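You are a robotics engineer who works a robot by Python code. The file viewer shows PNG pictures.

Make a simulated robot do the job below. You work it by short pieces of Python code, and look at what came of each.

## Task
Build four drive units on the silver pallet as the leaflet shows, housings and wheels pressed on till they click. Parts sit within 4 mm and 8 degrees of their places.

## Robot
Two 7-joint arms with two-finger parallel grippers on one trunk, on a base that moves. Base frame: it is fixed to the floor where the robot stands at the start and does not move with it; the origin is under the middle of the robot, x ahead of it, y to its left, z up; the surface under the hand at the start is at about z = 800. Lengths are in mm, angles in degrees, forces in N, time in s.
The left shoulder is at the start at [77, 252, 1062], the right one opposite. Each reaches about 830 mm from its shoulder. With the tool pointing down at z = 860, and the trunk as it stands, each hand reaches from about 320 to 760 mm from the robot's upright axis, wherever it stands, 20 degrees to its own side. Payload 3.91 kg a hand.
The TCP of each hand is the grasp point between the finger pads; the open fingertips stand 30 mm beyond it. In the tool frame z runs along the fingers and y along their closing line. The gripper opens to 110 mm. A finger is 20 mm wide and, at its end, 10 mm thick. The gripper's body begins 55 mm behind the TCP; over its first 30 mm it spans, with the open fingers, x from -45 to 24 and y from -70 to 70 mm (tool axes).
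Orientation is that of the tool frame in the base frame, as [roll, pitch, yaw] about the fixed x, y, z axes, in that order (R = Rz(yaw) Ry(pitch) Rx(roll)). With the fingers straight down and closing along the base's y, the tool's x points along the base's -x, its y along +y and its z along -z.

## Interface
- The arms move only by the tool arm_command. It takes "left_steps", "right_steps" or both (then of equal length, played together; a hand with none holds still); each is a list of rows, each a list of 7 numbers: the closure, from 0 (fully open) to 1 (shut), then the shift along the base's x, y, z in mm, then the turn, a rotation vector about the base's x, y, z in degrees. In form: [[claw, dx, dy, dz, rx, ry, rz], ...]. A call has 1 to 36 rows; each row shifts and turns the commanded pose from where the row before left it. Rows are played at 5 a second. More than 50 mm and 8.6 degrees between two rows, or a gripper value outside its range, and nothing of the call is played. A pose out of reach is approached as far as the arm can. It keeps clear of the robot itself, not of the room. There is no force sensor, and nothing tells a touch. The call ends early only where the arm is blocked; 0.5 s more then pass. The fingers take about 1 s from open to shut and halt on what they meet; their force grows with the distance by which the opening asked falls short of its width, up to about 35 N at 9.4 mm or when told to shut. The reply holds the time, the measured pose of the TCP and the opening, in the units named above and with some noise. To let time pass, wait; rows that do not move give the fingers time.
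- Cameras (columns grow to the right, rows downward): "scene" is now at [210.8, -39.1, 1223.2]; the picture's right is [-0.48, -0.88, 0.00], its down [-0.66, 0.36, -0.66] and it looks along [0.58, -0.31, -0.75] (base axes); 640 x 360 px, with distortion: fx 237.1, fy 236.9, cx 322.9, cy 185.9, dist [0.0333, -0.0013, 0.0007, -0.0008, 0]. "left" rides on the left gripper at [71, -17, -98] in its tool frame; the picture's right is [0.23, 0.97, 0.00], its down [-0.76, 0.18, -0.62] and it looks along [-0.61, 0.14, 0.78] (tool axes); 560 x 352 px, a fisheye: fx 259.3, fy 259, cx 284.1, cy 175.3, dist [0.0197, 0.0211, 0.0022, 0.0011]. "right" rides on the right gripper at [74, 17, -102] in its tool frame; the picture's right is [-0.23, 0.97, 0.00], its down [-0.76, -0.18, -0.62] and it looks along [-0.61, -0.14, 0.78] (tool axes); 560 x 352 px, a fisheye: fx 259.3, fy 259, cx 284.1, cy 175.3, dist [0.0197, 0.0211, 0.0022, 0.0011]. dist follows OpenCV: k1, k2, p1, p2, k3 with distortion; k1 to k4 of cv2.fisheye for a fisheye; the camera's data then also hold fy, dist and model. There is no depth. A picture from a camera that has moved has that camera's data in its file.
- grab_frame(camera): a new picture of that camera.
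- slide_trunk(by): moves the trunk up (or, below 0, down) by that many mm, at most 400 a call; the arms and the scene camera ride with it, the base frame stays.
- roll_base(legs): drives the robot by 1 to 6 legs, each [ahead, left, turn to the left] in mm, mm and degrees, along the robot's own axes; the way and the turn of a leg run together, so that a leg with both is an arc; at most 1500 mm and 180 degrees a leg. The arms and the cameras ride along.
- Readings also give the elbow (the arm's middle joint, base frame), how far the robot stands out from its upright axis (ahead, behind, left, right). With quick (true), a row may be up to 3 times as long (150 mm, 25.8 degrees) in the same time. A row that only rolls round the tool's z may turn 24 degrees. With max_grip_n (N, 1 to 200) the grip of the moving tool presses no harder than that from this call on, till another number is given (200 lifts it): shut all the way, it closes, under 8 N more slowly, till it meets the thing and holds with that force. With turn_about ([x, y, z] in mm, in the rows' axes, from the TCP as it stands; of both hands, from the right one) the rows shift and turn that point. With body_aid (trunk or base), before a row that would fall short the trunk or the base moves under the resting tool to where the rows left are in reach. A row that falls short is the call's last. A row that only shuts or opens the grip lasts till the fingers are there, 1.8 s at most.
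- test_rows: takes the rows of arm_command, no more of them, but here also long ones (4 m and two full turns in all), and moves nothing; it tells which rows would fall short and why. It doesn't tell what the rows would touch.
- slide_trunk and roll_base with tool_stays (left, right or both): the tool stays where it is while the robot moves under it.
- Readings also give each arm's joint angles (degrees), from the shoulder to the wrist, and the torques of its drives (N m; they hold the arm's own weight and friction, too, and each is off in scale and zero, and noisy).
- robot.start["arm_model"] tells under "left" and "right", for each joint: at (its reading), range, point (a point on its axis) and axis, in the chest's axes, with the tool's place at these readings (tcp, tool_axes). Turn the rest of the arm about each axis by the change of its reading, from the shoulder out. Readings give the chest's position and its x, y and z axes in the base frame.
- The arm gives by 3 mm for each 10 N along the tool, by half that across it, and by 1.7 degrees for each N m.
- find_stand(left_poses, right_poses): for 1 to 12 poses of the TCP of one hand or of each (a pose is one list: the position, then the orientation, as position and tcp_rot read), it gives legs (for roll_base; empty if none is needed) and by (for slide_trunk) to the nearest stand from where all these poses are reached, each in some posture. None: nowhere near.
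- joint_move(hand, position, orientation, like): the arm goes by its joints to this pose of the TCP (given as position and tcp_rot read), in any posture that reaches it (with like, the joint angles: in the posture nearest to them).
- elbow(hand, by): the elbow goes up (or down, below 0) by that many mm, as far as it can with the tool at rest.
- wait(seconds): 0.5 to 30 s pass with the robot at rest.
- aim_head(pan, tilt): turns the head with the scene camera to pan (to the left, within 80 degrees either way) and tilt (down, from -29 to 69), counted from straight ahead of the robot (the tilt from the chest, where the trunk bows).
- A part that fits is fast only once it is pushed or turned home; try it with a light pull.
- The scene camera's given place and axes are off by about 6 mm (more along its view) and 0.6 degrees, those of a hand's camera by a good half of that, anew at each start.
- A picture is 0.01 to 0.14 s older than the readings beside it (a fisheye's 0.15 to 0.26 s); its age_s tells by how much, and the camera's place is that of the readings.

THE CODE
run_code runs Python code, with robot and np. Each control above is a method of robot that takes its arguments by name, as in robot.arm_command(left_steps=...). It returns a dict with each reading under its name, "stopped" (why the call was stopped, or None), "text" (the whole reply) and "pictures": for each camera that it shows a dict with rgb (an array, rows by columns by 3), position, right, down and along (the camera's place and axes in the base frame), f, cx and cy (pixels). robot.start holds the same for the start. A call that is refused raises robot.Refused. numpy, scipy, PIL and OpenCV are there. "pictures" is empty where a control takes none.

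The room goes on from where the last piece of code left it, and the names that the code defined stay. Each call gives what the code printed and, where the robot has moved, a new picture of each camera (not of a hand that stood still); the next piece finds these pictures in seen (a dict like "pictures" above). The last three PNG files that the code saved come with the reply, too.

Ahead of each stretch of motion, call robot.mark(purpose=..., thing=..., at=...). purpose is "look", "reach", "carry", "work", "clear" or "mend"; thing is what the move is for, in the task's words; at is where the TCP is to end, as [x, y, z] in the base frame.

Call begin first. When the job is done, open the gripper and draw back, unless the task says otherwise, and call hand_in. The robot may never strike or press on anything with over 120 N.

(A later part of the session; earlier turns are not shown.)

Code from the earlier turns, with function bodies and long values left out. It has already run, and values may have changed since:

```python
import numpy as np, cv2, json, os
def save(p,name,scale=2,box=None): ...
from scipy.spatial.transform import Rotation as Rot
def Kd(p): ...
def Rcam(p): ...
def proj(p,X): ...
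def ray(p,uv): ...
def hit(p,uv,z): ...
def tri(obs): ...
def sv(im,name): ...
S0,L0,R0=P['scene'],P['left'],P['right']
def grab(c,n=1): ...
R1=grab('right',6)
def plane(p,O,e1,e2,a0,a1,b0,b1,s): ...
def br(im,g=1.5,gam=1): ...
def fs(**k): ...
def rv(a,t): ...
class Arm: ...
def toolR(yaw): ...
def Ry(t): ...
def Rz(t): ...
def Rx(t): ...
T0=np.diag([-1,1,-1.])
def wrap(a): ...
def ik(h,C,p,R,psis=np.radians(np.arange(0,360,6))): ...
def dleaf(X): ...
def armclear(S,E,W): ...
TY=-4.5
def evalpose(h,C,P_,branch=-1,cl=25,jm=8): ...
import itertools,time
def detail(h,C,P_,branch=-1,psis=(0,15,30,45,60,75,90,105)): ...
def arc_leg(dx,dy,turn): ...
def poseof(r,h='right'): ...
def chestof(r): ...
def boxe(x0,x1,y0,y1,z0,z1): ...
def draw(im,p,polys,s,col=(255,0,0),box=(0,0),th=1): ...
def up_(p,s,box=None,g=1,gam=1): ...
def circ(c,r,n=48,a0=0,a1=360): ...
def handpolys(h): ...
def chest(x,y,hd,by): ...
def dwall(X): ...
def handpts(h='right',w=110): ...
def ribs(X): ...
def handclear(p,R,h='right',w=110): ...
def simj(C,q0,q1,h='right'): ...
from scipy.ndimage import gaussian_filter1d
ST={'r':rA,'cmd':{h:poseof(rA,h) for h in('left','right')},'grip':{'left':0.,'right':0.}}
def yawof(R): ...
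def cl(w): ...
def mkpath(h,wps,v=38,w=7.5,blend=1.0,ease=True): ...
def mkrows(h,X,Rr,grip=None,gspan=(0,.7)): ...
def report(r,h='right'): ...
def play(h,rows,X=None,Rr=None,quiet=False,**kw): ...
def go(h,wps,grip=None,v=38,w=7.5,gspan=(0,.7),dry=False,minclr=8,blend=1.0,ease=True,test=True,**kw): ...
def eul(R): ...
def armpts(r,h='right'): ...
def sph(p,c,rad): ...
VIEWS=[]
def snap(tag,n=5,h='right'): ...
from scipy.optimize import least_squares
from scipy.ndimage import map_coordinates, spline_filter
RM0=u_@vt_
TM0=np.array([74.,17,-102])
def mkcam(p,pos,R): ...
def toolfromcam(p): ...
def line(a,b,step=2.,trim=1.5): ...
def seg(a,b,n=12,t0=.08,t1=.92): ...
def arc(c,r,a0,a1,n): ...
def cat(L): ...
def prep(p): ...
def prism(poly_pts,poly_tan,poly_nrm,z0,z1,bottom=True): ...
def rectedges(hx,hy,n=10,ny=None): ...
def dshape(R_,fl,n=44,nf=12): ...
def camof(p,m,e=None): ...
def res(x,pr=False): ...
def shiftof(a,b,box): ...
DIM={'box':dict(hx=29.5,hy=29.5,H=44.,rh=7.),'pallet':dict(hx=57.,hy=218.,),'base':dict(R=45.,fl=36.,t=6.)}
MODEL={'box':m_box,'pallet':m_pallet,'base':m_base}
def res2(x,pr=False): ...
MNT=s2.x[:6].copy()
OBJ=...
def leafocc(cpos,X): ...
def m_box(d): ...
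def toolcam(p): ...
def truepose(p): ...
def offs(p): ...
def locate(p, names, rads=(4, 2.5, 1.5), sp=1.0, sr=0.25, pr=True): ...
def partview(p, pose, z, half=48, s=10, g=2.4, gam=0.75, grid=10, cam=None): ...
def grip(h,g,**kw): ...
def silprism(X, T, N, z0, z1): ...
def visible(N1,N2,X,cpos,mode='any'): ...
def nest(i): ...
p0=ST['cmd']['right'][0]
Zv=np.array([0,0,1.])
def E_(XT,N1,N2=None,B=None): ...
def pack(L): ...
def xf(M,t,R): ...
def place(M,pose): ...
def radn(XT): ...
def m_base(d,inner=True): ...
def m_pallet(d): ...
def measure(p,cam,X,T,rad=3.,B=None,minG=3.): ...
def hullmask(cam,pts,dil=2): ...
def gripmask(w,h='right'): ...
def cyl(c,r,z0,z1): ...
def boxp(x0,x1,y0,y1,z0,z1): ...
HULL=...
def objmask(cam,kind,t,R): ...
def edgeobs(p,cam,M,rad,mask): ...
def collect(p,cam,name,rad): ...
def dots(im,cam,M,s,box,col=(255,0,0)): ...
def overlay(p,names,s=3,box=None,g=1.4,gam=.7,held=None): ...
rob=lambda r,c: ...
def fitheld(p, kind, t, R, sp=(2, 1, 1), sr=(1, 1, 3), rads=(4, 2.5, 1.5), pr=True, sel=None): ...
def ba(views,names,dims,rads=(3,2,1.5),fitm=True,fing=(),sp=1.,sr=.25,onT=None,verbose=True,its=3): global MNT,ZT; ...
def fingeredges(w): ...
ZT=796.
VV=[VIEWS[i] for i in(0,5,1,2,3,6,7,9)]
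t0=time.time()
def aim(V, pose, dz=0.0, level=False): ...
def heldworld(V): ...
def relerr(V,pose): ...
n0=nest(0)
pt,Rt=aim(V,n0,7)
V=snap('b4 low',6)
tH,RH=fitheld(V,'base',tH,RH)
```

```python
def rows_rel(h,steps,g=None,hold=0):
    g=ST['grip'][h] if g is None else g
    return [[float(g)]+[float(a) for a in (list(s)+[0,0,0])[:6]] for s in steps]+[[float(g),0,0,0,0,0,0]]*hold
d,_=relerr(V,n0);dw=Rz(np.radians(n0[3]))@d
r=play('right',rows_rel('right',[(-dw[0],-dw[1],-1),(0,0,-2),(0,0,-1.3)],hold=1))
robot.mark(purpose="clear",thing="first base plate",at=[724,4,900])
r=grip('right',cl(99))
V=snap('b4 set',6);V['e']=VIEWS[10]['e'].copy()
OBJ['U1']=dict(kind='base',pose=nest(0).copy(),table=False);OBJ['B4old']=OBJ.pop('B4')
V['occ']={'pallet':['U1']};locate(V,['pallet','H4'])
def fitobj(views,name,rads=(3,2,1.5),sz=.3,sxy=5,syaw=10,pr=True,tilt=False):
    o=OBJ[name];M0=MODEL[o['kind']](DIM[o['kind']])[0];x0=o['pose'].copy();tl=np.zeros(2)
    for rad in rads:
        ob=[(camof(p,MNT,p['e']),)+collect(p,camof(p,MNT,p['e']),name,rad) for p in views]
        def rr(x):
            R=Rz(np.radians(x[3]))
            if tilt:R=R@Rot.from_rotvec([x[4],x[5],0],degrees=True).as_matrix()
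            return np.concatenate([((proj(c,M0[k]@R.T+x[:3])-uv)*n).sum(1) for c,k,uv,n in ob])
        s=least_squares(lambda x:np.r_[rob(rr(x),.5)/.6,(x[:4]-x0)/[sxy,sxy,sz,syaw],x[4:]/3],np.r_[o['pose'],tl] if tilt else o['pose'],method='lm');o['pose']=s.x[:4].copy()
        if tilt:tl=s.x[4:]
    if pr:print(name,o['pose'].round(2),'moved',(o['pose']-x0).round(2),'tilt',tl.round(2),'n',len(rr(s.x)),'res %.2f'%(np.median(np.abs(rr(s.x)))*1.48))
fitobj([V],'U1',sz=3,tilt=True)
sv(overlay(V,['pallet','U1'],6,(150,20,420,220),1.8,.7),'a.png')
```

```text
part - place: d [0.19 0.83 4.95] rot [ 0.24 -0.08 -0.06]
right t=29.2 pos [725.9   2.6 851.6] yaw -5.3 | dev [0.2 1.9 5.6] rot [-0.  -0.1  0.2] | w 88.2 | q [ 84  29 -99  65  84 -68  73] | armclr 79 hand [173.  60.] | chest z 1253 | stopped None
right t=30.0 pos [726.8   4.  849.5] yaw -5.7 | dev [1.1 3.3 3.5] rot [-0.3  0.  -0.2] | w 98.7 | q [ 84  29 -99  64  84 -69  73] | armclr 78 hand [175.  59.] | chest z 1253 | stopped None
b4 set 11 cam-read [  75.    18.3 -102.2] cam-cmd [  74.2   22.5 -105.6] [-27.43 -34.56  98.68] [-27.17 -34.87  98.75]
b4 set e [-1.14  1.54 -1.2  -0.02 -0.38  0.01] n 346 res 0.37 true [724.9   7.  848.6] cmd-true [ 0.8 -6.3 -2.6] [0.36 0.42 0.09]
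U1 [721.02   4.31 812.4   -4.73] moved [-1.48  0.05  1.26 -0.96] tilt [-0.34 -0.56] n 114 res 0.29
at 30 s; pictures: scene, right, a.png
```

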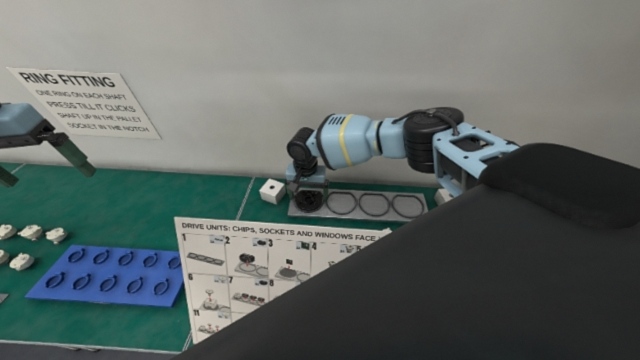

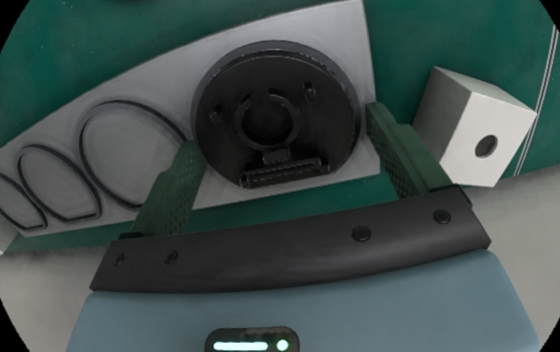

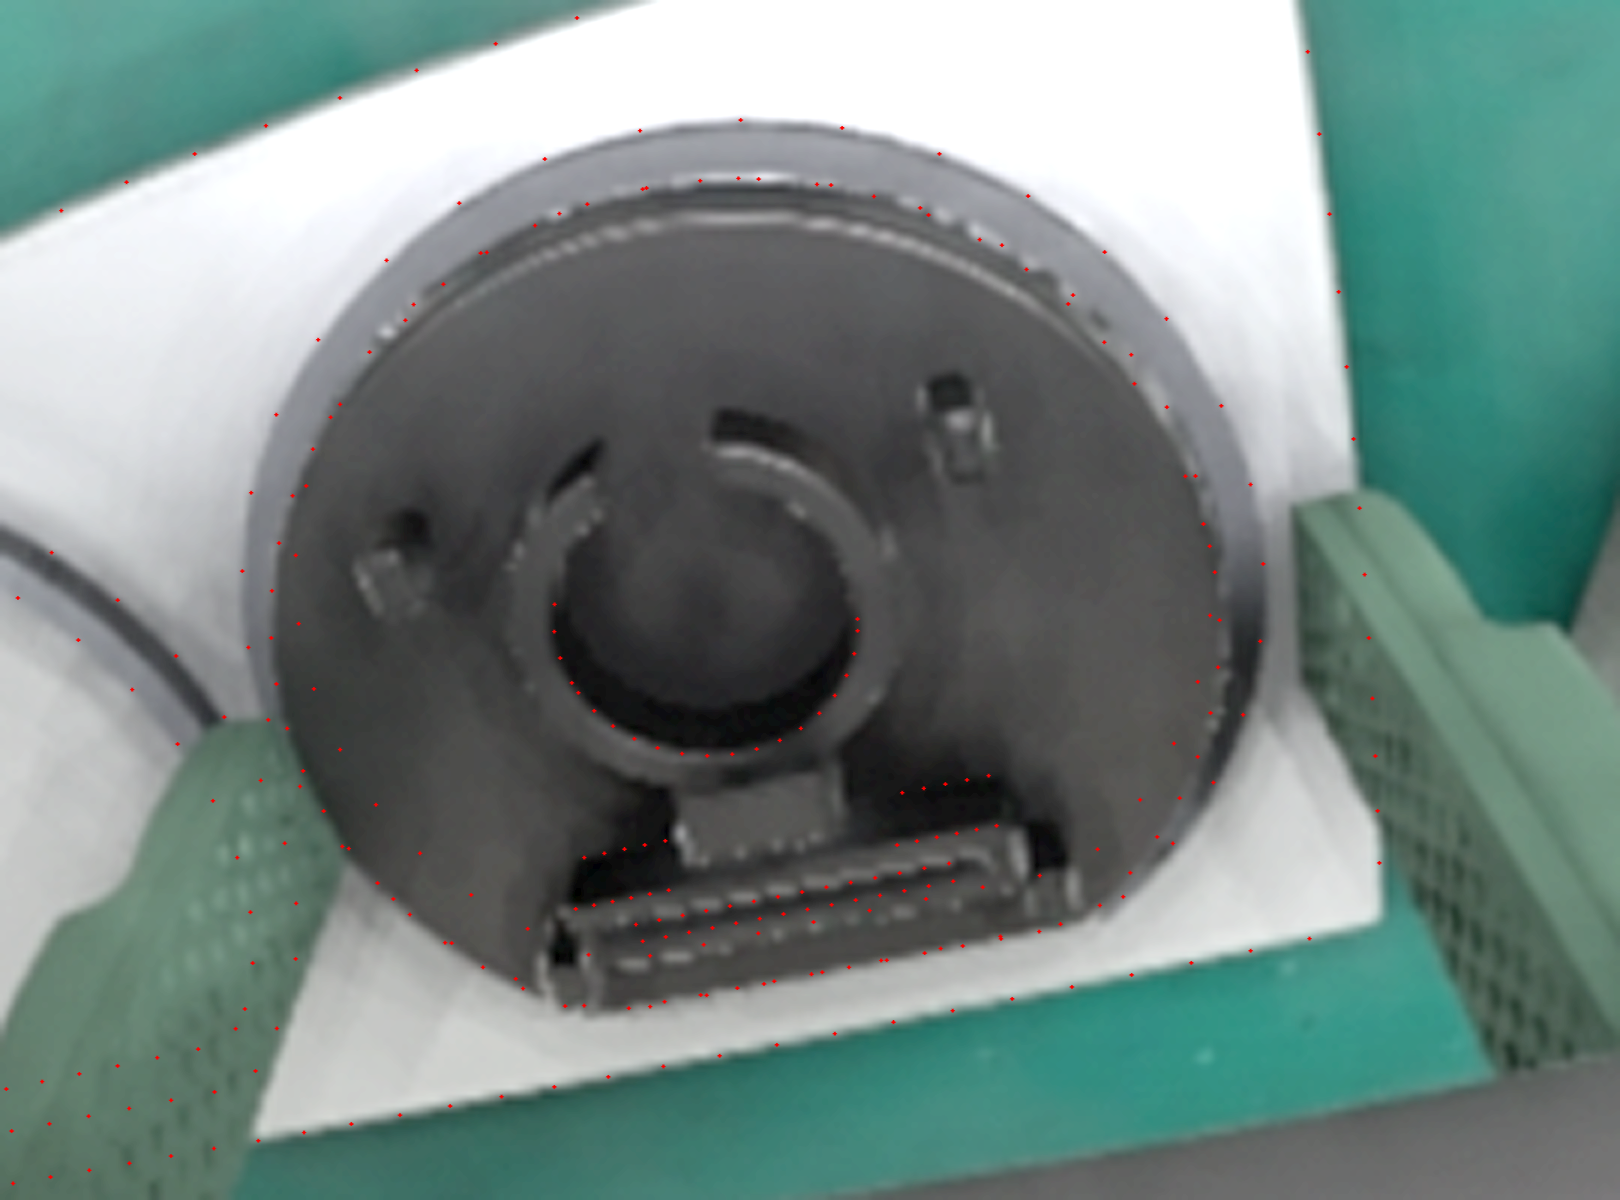

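```python
_go=go
def go(h,wps,grip=None,v=38,w=7.5,gspan=(0,.7),dry=False,minclr=8,blend=1.0,ease=True,test=True,hold=1,**kw):
    X,Rr=mkpath(h,wps,v,w,blend,ease);rows=mkrows(h,X,Rr,grip,gspan)
    c=np.array([handclear(x,R,h,110*(1-a[0])) for x,R,a in zip(X[1:],Rr[1:],rows)]).min(0)
    t=robot.test_rows(**{h+'_steps':rows[:36]})['text'] if test else ''
    bad='would fall short' in t
    if dry or bad or c.min()<minclr: print('rows',len(rows),'clear leaflet/wall',c.round(),t)
    if dry: return rows
    if bad or c.min()<minclr: raise RuntimeError('not played')
    return play(h,rows+[[rows[-1][0],0,0,0,0,0,0]]*hold,**kw)
p0=ST['cmd']['right'][0]
robot.mark(purpose="reach",thing="first circuit board",at=[495,-422,850])
r=go('right',[(p0+[0,2,45],None),((635,-195,930),TY)],grip=cl(70),gspan=(.3,1))
V=snap('way to pcb',6);V['e']=np.zeros(6);V['occ']={'pallet':['U1']}
locate(V,['pallet','B3','H1','H2'])
save(br(V['rgb'],1.5,.7),'a.png',3)
sv(overlay(V,['pallet','U1'],12,(430,110,560,220),1.8,.7),'b.png')
```

```text
right t=32.4 pos [ 635.4 -195.2  930.6] yaw -4.6 | dev [ 0.4 -0.2  0.6] rot [ 0.3 -0.1 -0.1] | w 69.5 | q [  91   71 -102  116   78  -72   82] | armclr 135 hand [ 75. 134.] | chest z 1250 | stopped None
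way to pcb 12 cam-read [  75.2   18.8 -101.8] cam-cmd [  75.    18.3 -102.4] [-27.35 -34.63  98.75] [-27.62 -34.48  98.94]
way to pcb e [-1.48  0.73 -1.65  0.01 -0.02  0.1 ] n 472 res 0.37 true [ 632.9 -192.7  928.9] cmd-true [ 2.1 -2.3  1.1] [-0.2   0.19  0.  ]
at 32 s; pictures: scene, right, a.png, b.png
```

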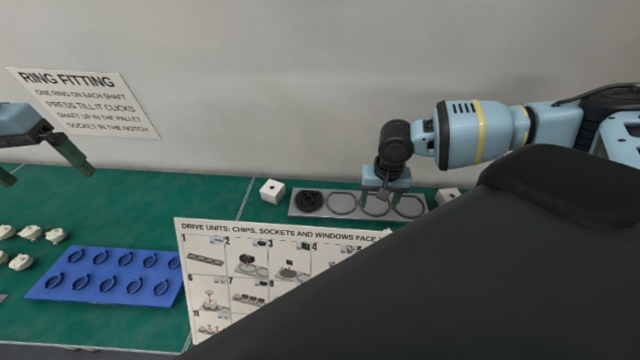

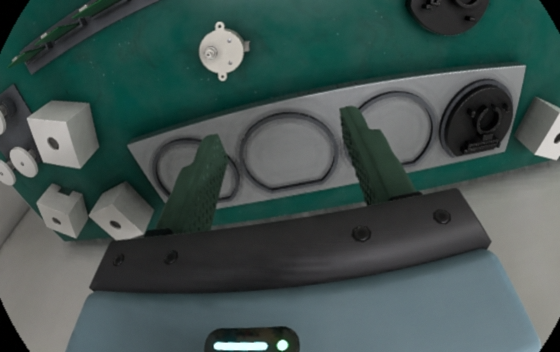

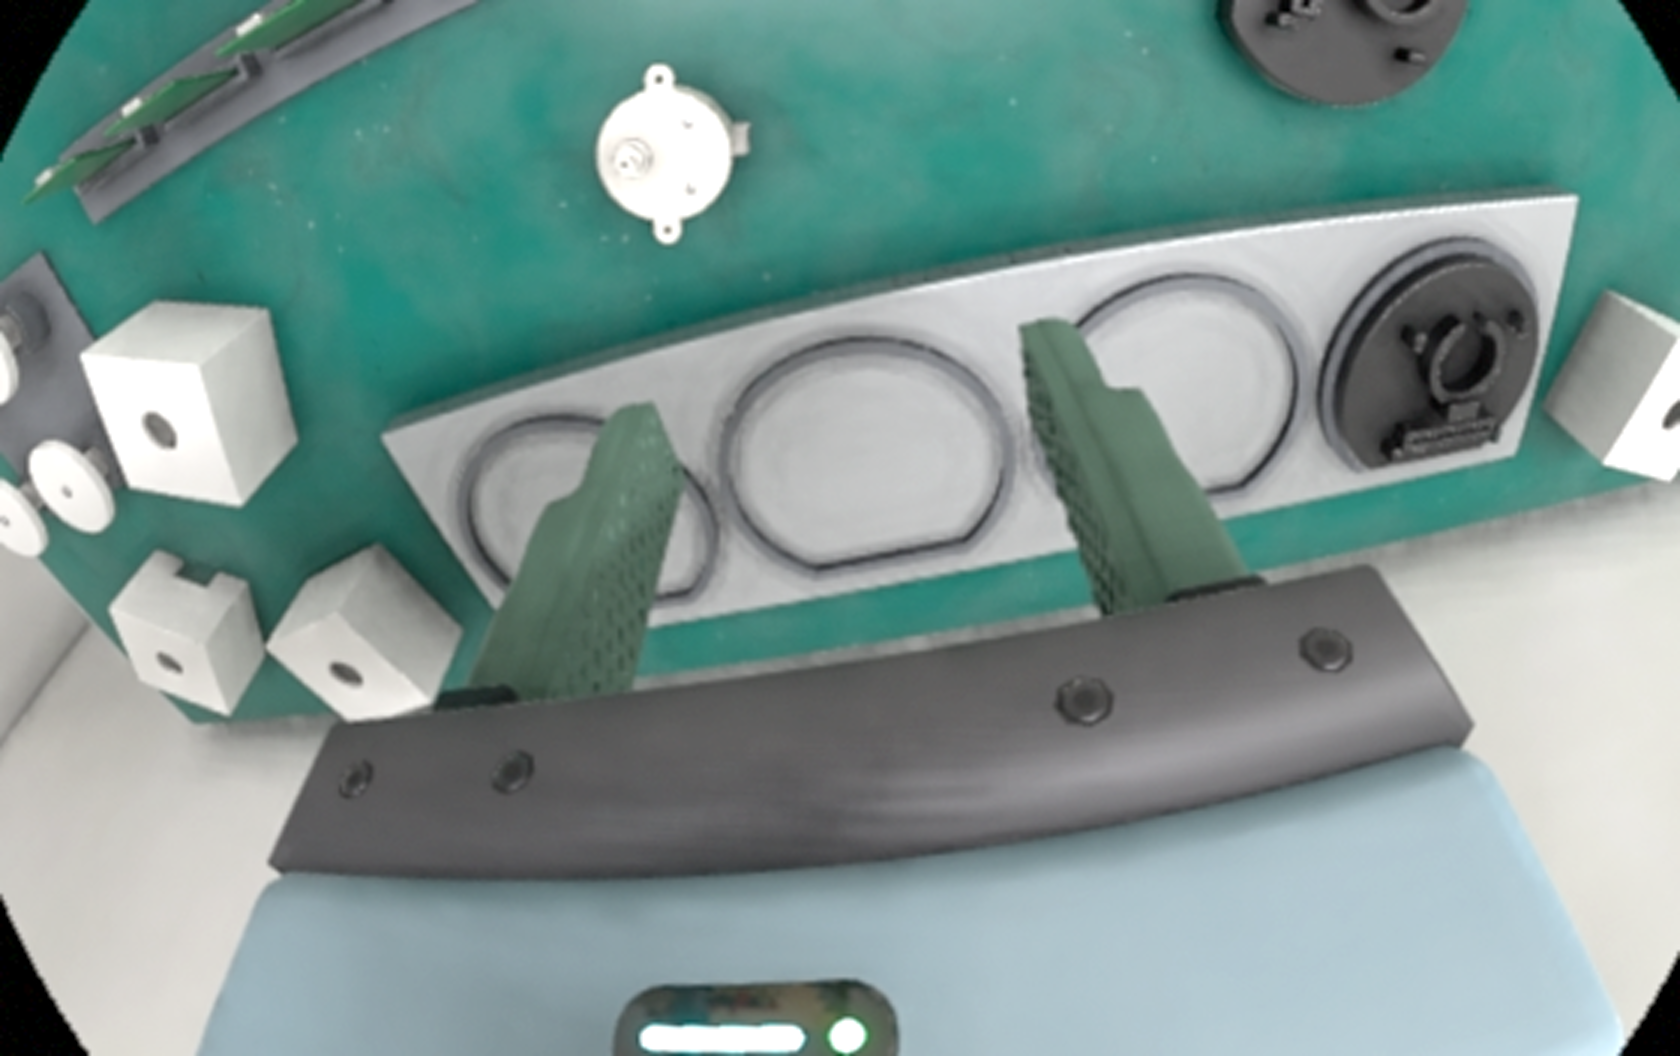

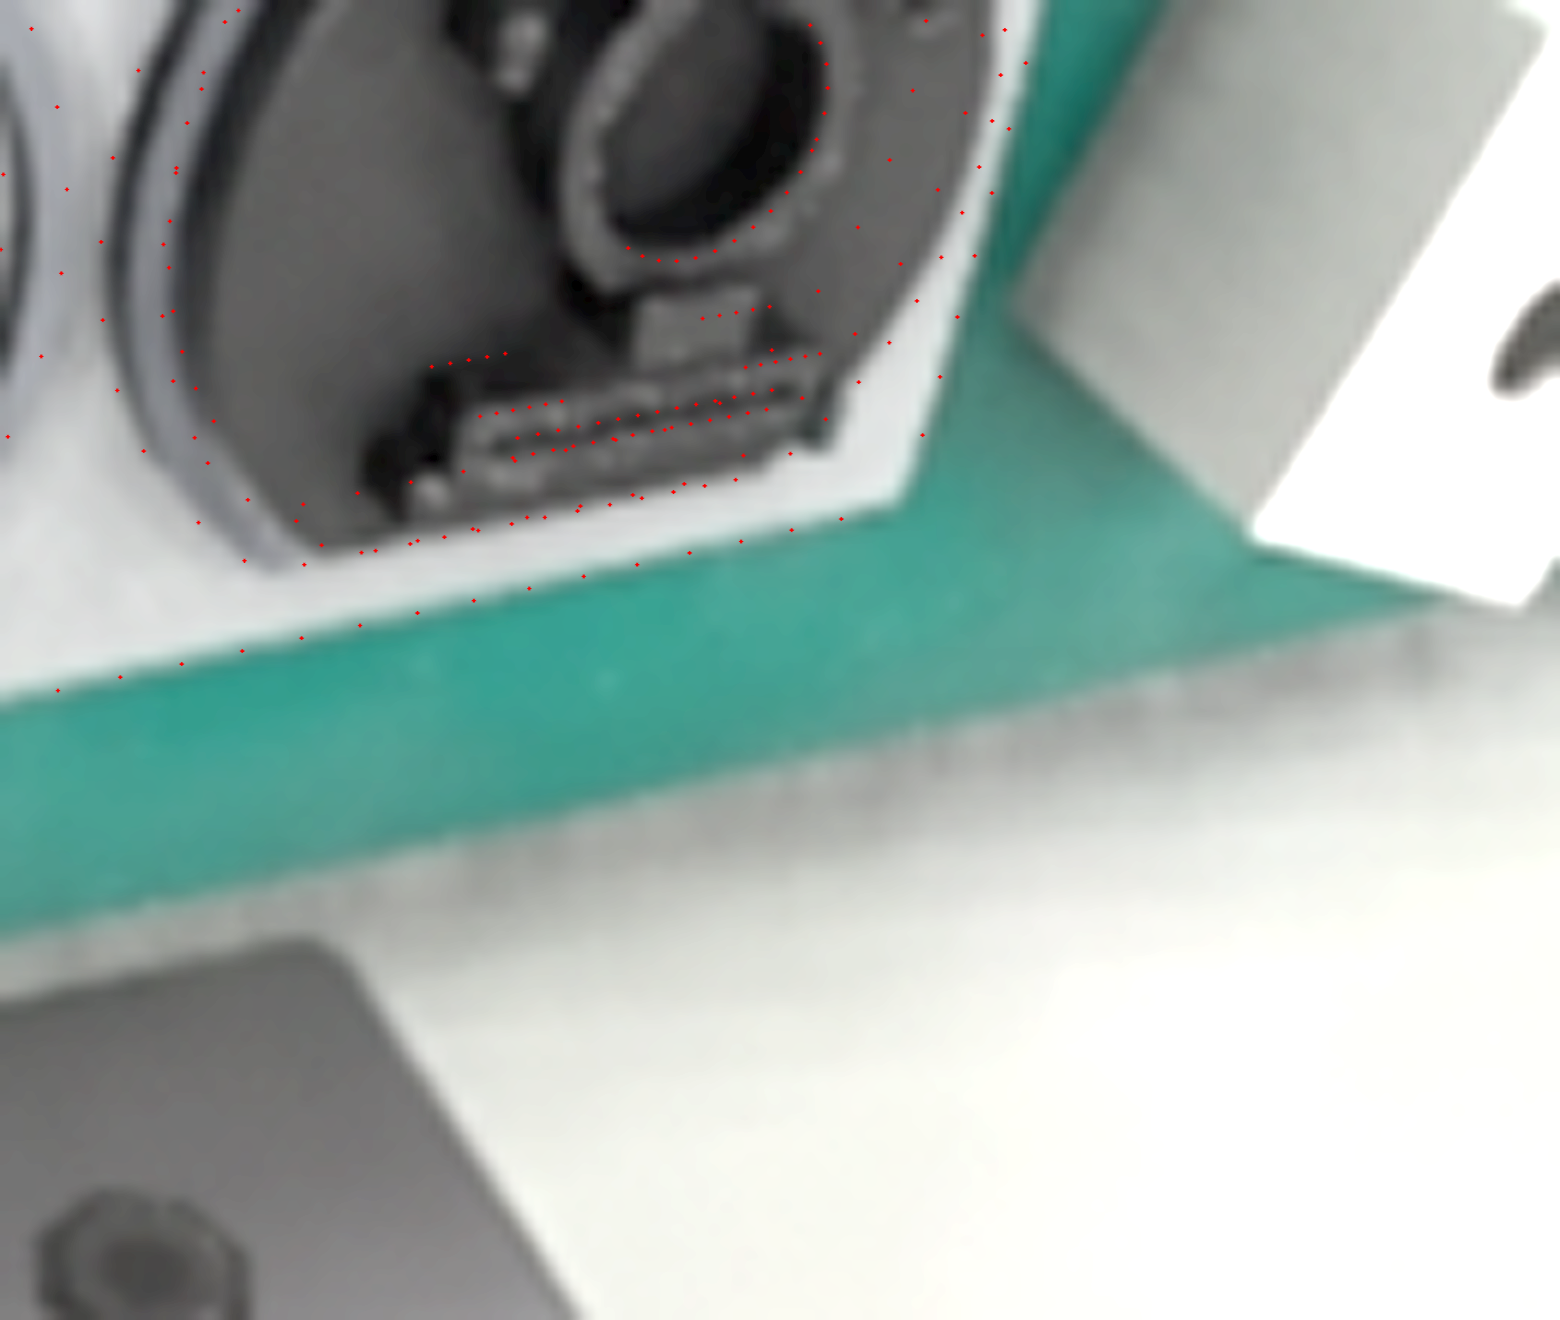

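```python
VM=V
r=go('right',[((520,-400,925),TY),((500,-420,895),TY)],grip=cl(50))
V=snap('pcb hover',8);V['e']=np.zeros(6)
locate(V,['pallet','H1','H2','H3'])
save(br(V['rgb'],1.5,.7),'a.png',3)
save(br(V['rgb'],2,.75),'b.png',9,(220,20,420,140))
save(br(VM['rgb'],1.1,1.3),'c.png',14,(185,12,265,92))
```

```text
right t=34.9 pos [ 498.6 -420.   895. ] yaw -4.6 | dev [-1.4  0.   0. ] rot [ 0.3 -0.1 -0.1] | w 49.7 | q [  83  115 -115  132   65  -55   58] | armclr 169 hand [156. 252.] | chest z 1250 | stopped None
pcb hover 13 cam-read [  74.1   19.1 -101.4] cam-cmd [  75.6   18.6 -101.4] [-27.42 -34.66  98.78] [-27.7  -34.51  98.97]
pcb hover e [-0.15 -0.5  -0.15 -0.19  0.02  0.08] n 166 res 0.42 true [ 498.8 -418.5  894.5] cmd-true [ 1.2 -1.5  0.5] [-0.03  0.22  0.06]
at 35 s; pictures: scene, right, a.png, b.png, c.png
```

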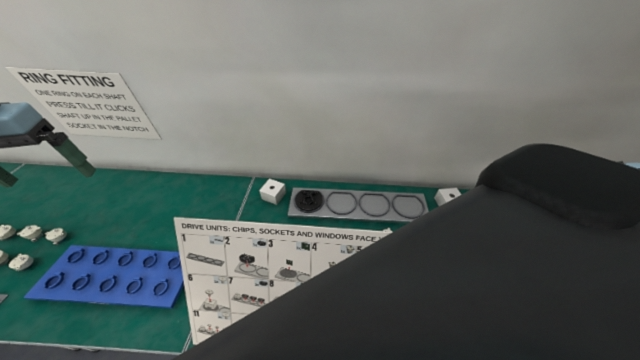

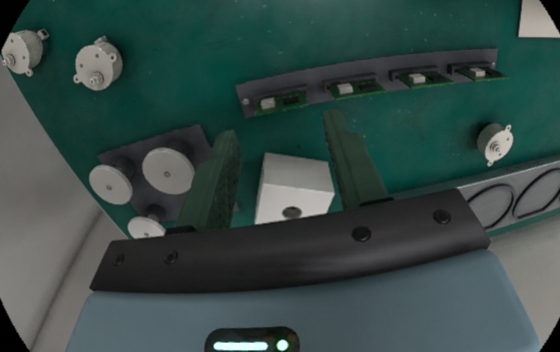

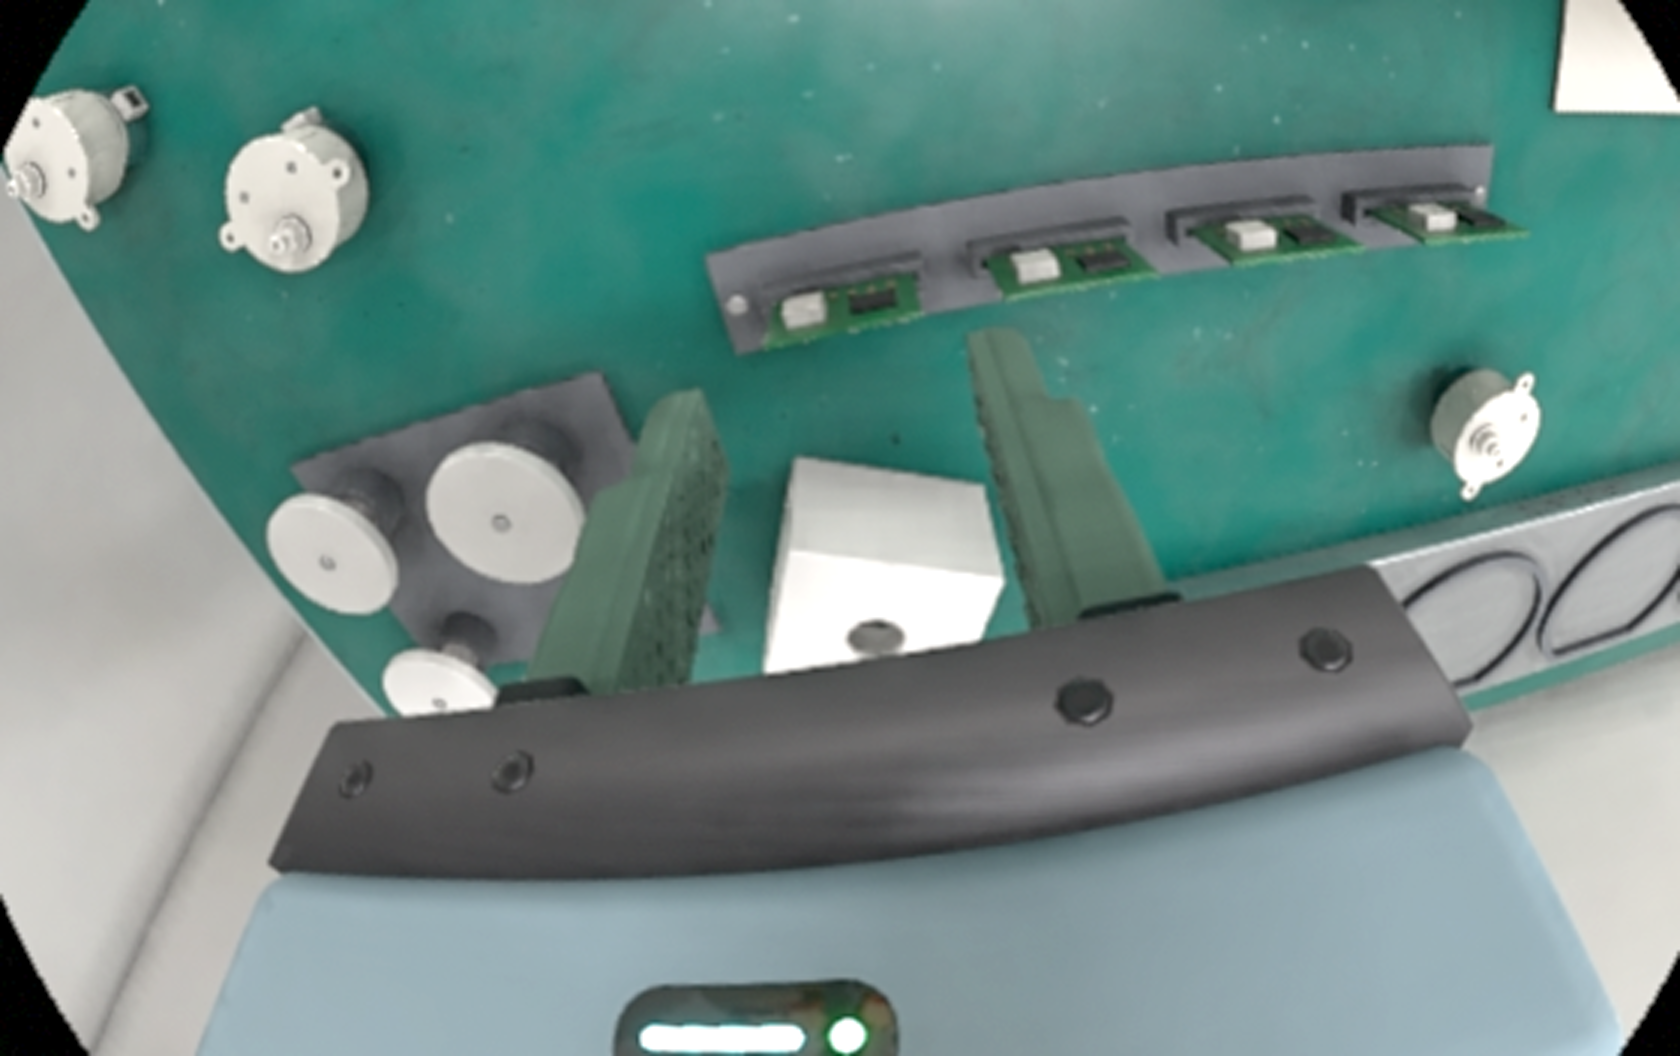

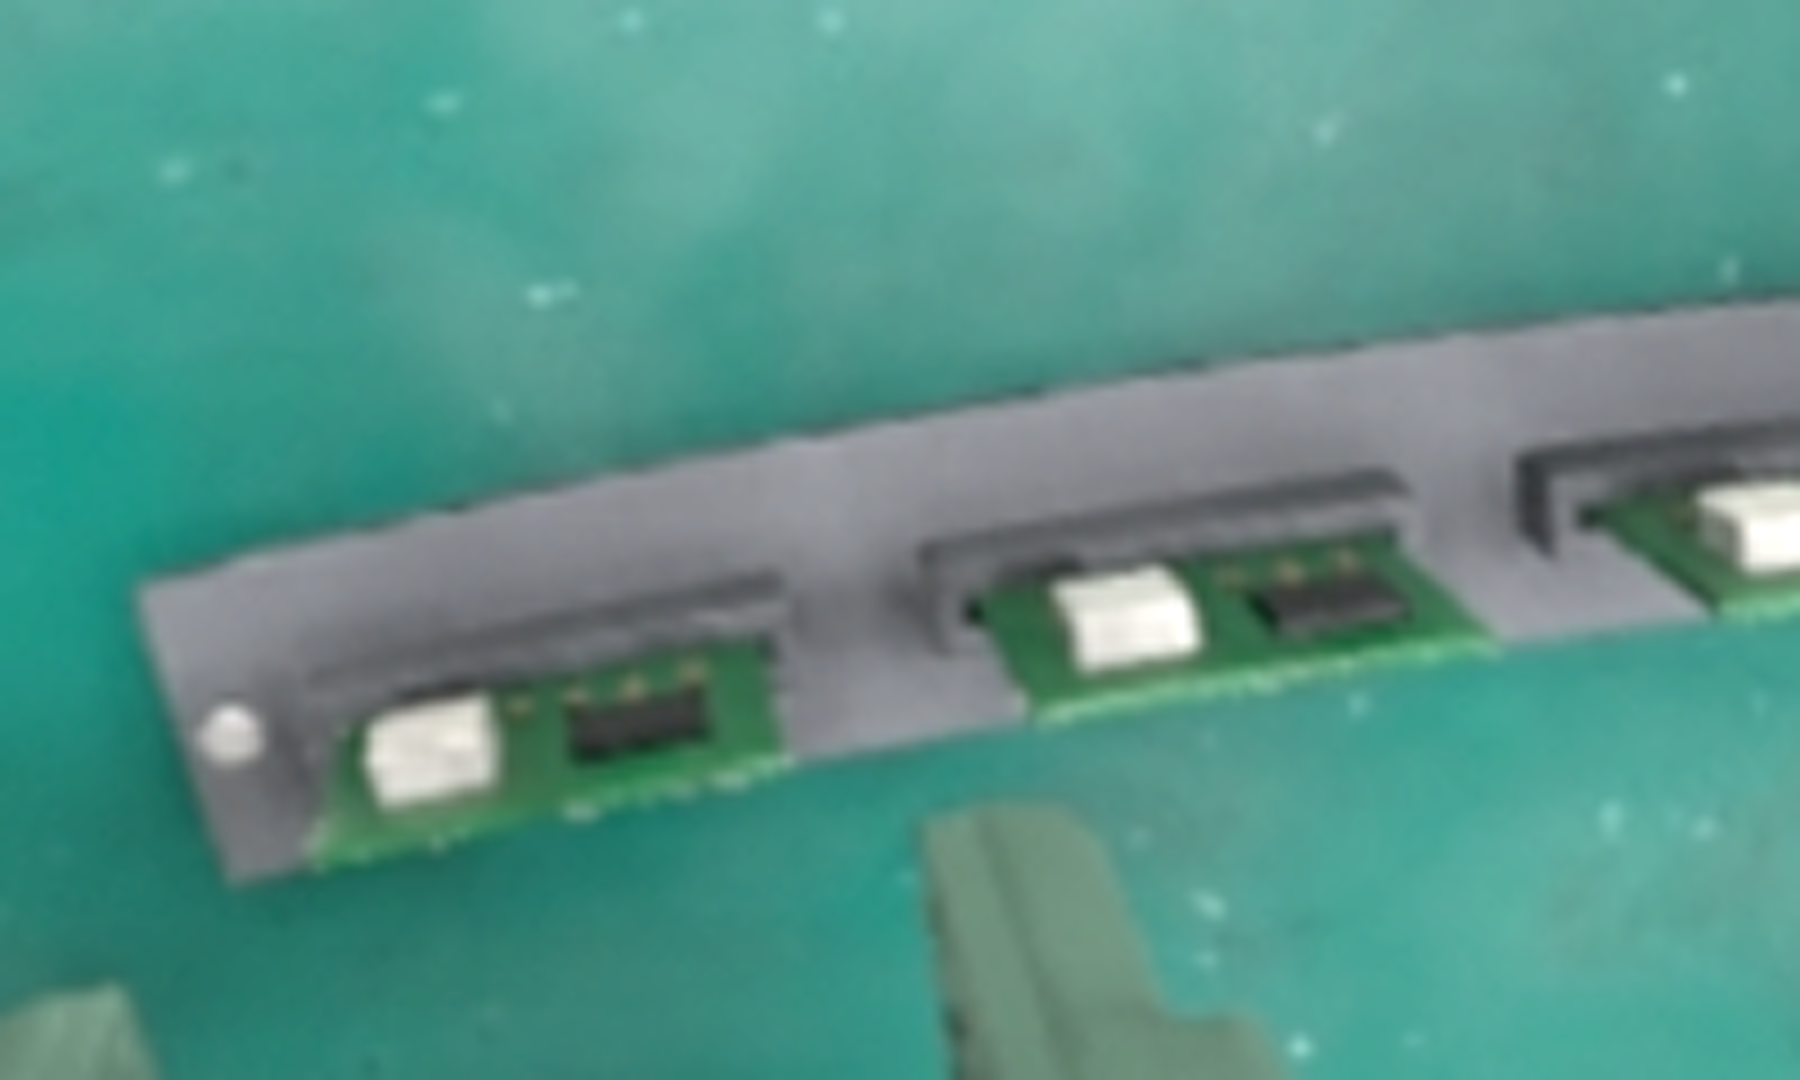

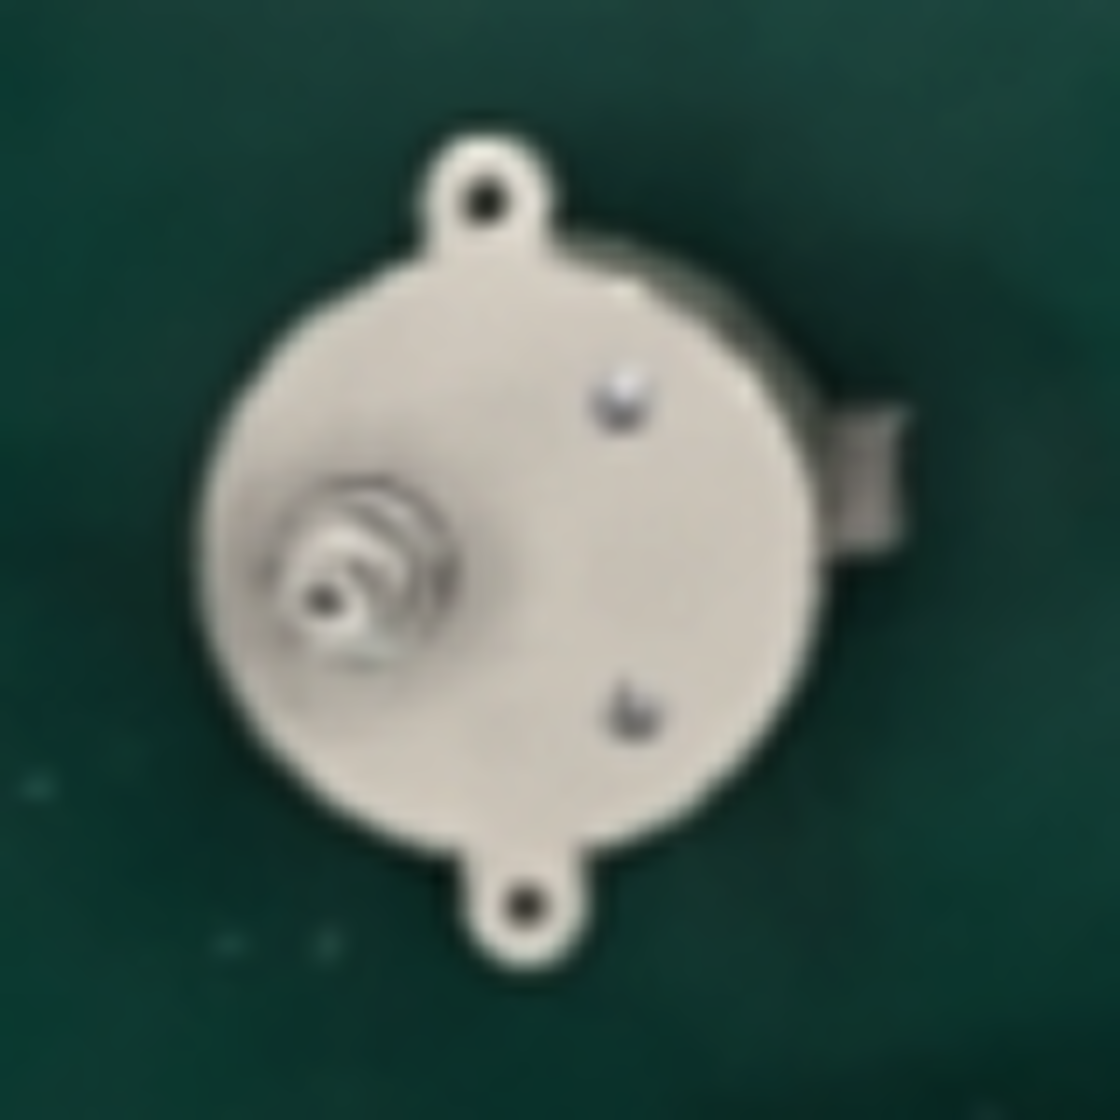

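```python
def C_(p): return camof(p,MNT,p['e'])
def px(uv,s,box=(0,0)): return (np.array(uv,float)+.5)/s-.5+np.array(box[:2])
VP=VIEWS[13]
for z in(824,828,832):
    a=[hit(C_(VP),px(u,9,(220,20)),z) for u in[(318,865),(790,762),(1035,718),(1500,645),(1722,612)]];print(z,np.round(a,1).tolist(),np.linalg.norm(a[0]-a[1]).round(1))
for u in[(140,595),(235,885)]:print(hit(C_(VP),px(u,9,(220,20)),799.5).round(1))
print(hit(C_(VP),px((1492,146),3),799.5).round(1))
save(br(VM['rgb'],2,.75),'a.png',10,(0,0,170,85))
save(br(VP['rgb'],2,.75),'b.png',12,(380,40,520,100))
save(br(S0['rgb'],2,.75),'c.png',14,(345,140,425,195))
```

```text
824 [[500.9, -438.4, 824.0], [503.7, -400.1, 824.0], [505.4, -380.6, 824.0], [508.7, -342.3, 824.0], [510.1, -322.8, 824.0]] 38.4
828 [[499.2, -437.4, 828.0], [501.9, -400.0, 828.0], [503.6, -380.9, 828.0], [506.8, -343.6, 828.0], [508.1, -324.5, 828.0]] 37.5
832 [[497.5, -436.4, 832.0], [500.2, -399.8, 832.0], [501.8, -381.3, 832.0], [504.9, -344.8, 832.0], [506.2, -326.2, 832.0]] 36.6
[ 481.6 -450.1  799.5]
[ 510.9 -452.7  799.5]
[ 500.3 -222.3  799.5]
at 35 s; pictures: a.png, b.png, c.png
```

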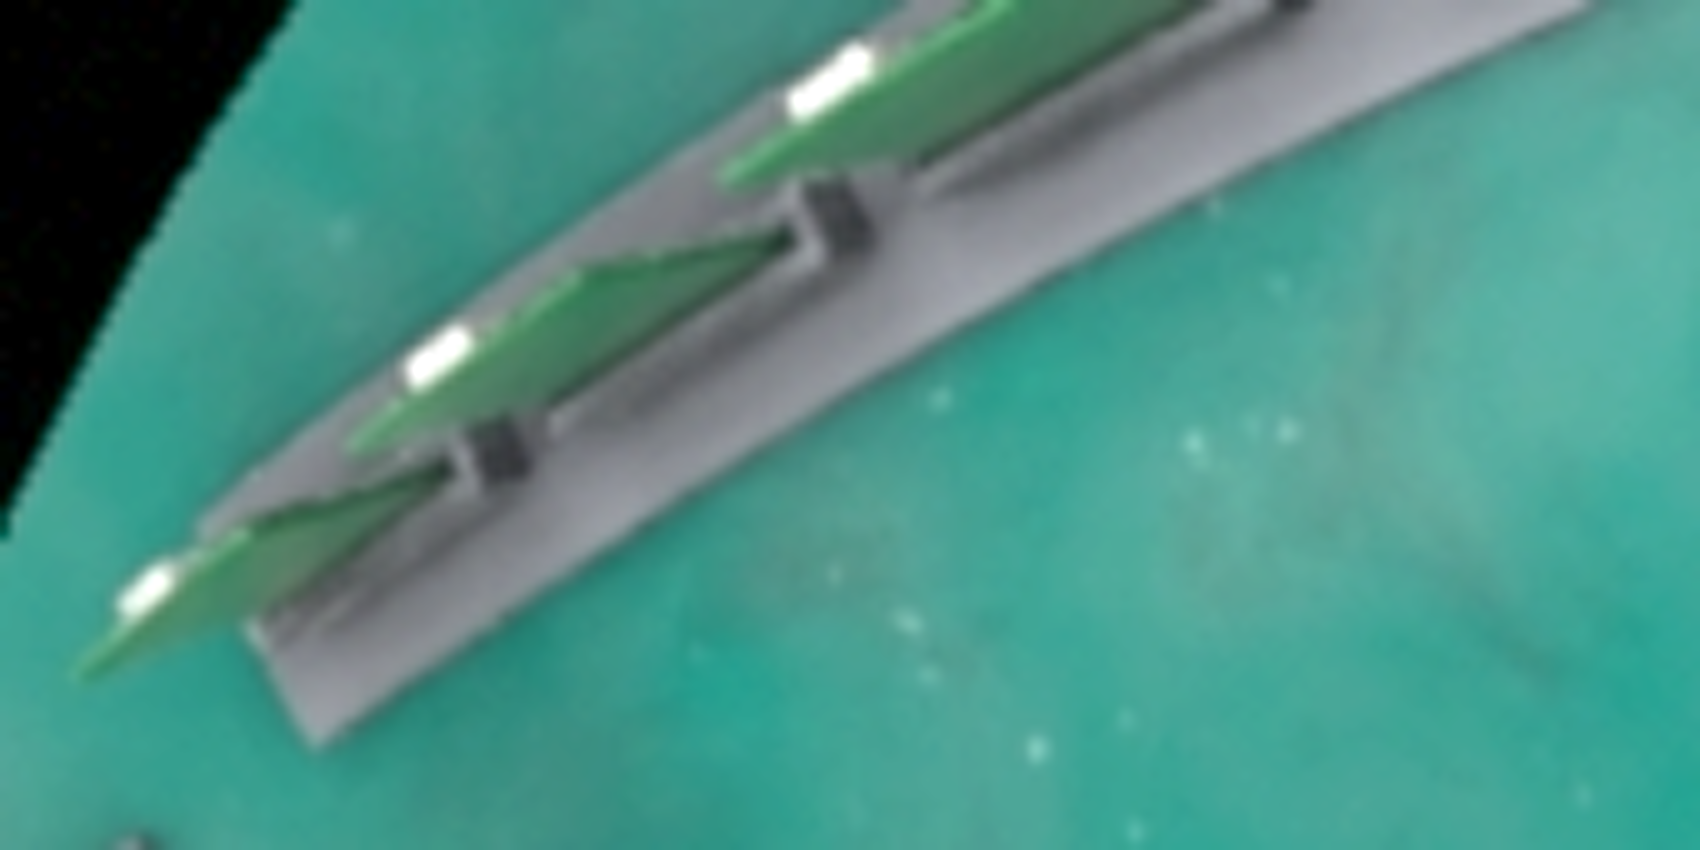

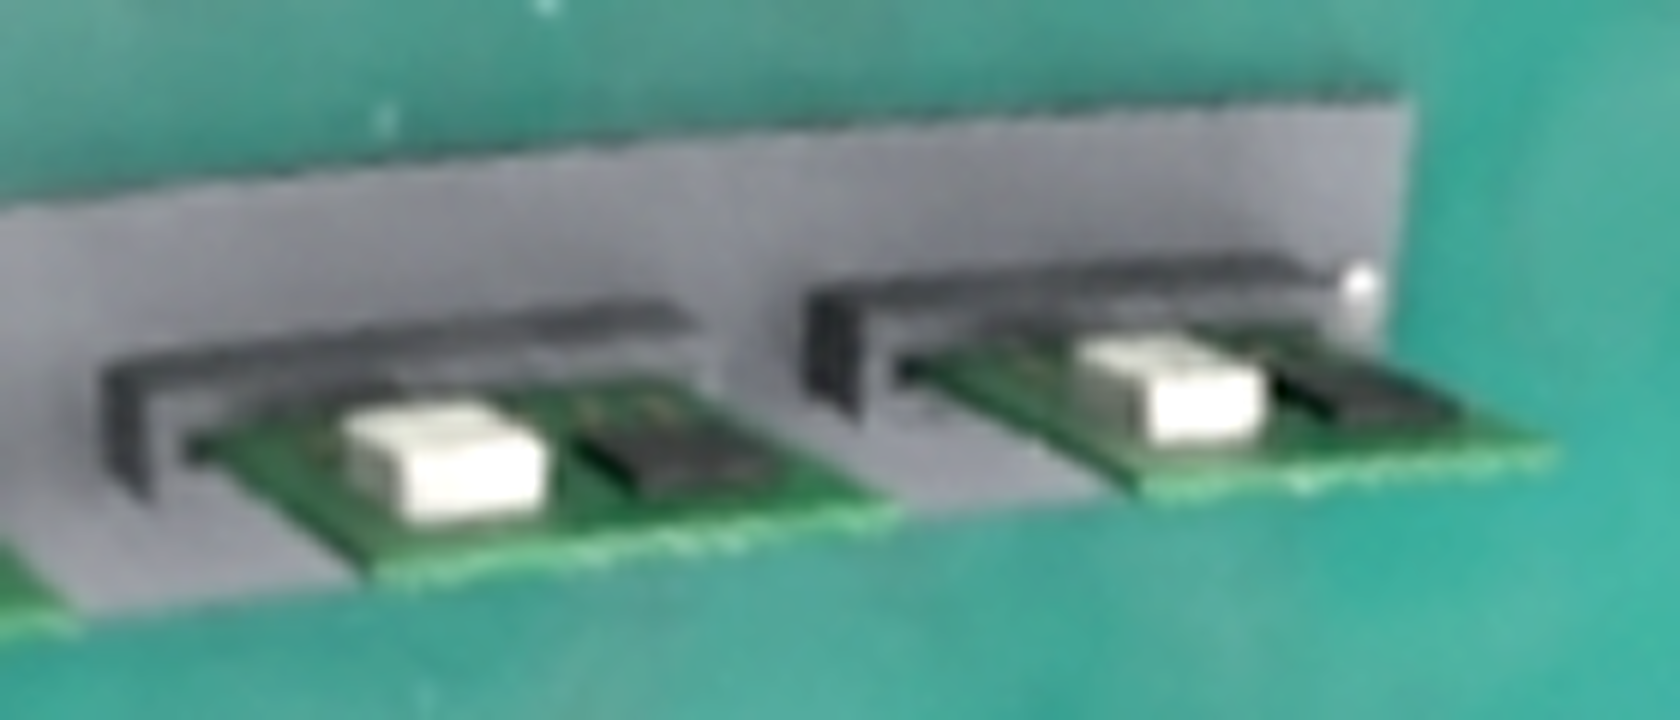

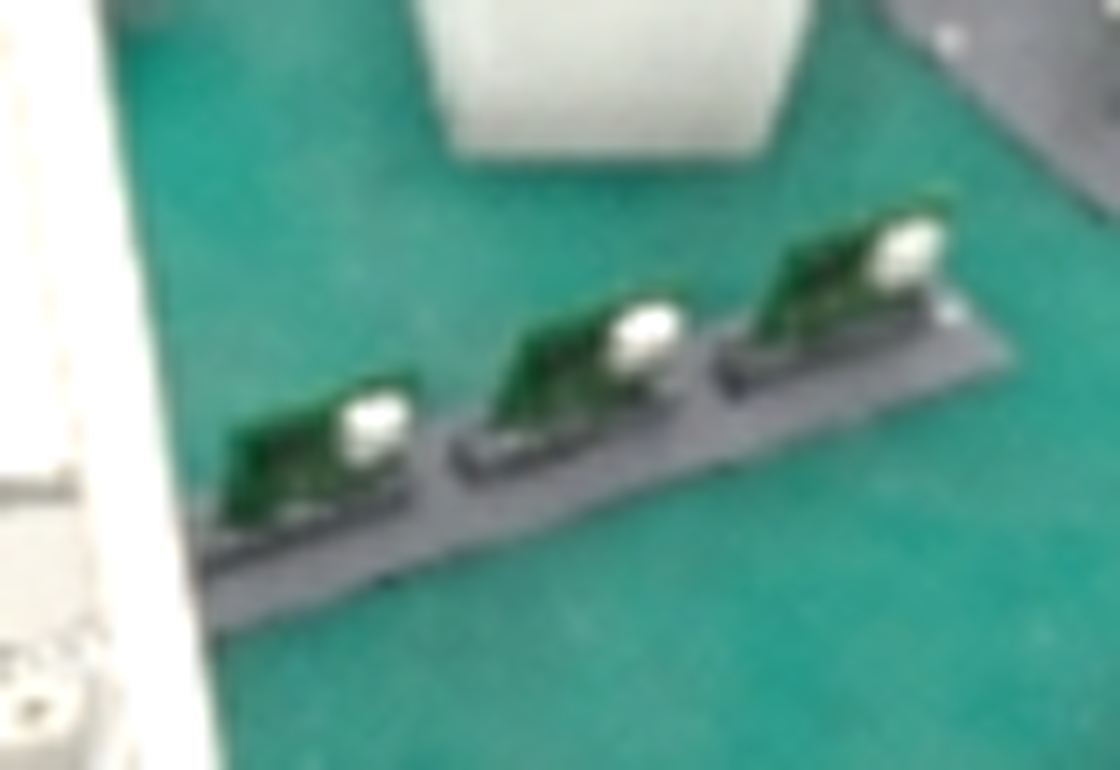

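```python
b1=(220,20);b2=(380,40)
for nm,a,b in[('P4r',(78,680),px((318,865),9,b1)),('P4l',(248,520),px((790,762),9,b1)),('P3r',(348,448),px((1035,718),9,b1)),('P3l',(585,265),px((1500,645),9,b1)),('P2r',(722,185),px((372,578),12,b2)),('rack br',(320,750),px((235,885),9,b1)),('rack fr',(198,528),px((140,595),9,b1)),('slotP3 back left',(828,262),px((1408,530),9,b1))]:
    X,e=tri([(C_(VM),px(a,10)),(C_(VP),b)]);print(nm,X.round(1),np.round(e,1))
def boxedges(x0,x1,y0,y1,z0,z1,n=(3,5,4),Bsign=0,skip=lambda a,b:False):
    L=[];c=np.array([(x0+x1)/2,(y0+y1)/2,(z0+z1)/2]);hw=np.array([x1-x0,y1-y0,z1-z0])/2;I=np.eye(3)
    for ax in range(3):
        i,j=[k for k in range(3) if k!=ax]
        for si in(1,-1):
            for sj in(1,-1):
                n1,n2=I[i]*si,I[j]*sj
                if n[ax]==0 or skip(n1,n2): continue
                m=c+n1*hw+n2*hw;L.append(E_(seg(m-I[ax]*hw,m+I[ax]*hw,n[ax],.2,.8),n1,n2))
    return L
def m_pcb(d):
    W,H,t=d['W']/2,d['H'],.8;L=[]
    L.append(E_(seg((t,-W,H),(t,W,H),14),Zv,(1,0,0)));L.append(E_(seg((-t,-W,H),(-t,W,H),14),Zv,(-1,0,0),(1,0,0)))
    for sg in(1,-1):
        L.append(E_(seg((-t,sg*W,10),(-t,sg*W,H),8),(0,-sg,0)));L.append(E_(seg((t,sg*W,10),(t,sg*W,H),8),(0,sg,0)))
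    L+=boxedges(-t-d['cd'],-t,d['cy0'],d['cy1'],d['cz0'],d['cz1'],(2,5,3),skip=lambda a,b:(a[0]<0 and b[2]>0))
    return pack(L)
def m_rack(d):
    X,T,N=rectedges(d['hx'],d['hy'],6,40);k=X[:,0]<d['hx']-.1;L=[E_((X[k],T[k]),Zv)]
    for i in range(4):
        y=d['pitch']*(1.5-i);L.append(E_(seg((-d['sx'],y-d['sy'],0),(-d['sx'],y+d['sy'],0),10),(-1,0,0),None,(-1,0,0)))
        L.append(E_(seg((-d['sx'],y+0,d['sh']),(-d['sx'],y+d['sy'],d['sh']),6),(-1,0,0),None,(1,0,0)))
        for sg in(1,-1):
            L.append(E_(seg((-d['sx'],y+sg*d['sy'],0),(d['sx'],y+sg*d['sy'],0),3,.2,.6),(0,sg,0),None,(0,sg,0)))
            L.append(E_(seg((-d['sx'],y+sg*d['sy'],d['sh']),(d['sx'],y+sg*d['sy'],d['sh']),3,.2,.8),(0,sg,0),None,(0,-sg,0)))
    return pack(L)
MODEL.update(pcb=m_pcb,rack=m_rack);HULL['pcb']=lambda d:[boxp(-1,1,-d['W']/2,d['W']/2,0,d['H']),boxp(-6,0,d['cy0'],d['cy1'],d['cz0'],d['cz1'])]
DIM['pcb']=dict(W=37.,H=30.,cd=5.,cy0=-14.,cy1=-4.5,cz0=16.,cz1=26.);DIM['rack']=dict(hx=15.,hy=114.5,pitch=56.3,sx=4.2,sy=21.8,sh=8.)
OBJ['rack']=dict(kind='rack',pose=np.array([505.8,-337.4,799.5,-4.6]),table=False)
def slotpose(i):
    o=OBJ['rack']['pose'];return np.r_[o[:3]+Rz(np.radians(o[3]))@np.array([0,DIM['rack']['pitch']*(1.5-i),0]),o[3]]
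for i in range(4): OBJ['P%d'%(i+1)]=dict(kind='pcb',pose=slotpose(i)+[0,3,0,0],table=False)
PN=['P1','P2','P3','P4']
sv(overlay(VP,PN+['rack'],9,(220,40,420,130),2,.75),'a.png');sv(overlay(VP,PN+['rack'],12,(380,40,520,100),2,.75),'b.png')
```

```text
P4r [ 496.  -435.4  835.1] [0.2 0.2]
P4l [ 498.  -399.4  835.5] [0.6 0.6]
P3r [ 499.8 -381.5  835.8] [0.2 0.2]
P3l [ 502.6 -345.6  835.5] [0.7 0.7]
P2r [ 504.5 -327.9  835.5] [0. 0.]
rack br [ 511.1 -452.8  798.7] [0.2 0.2]
rack fr [ 481.7 -450.2  799.3] [0. 0.]
slotP3 back left [ 506.6 -344.3  805.3] [1.9 1.9]
at 35 s; pictures: a.png, b.png
```

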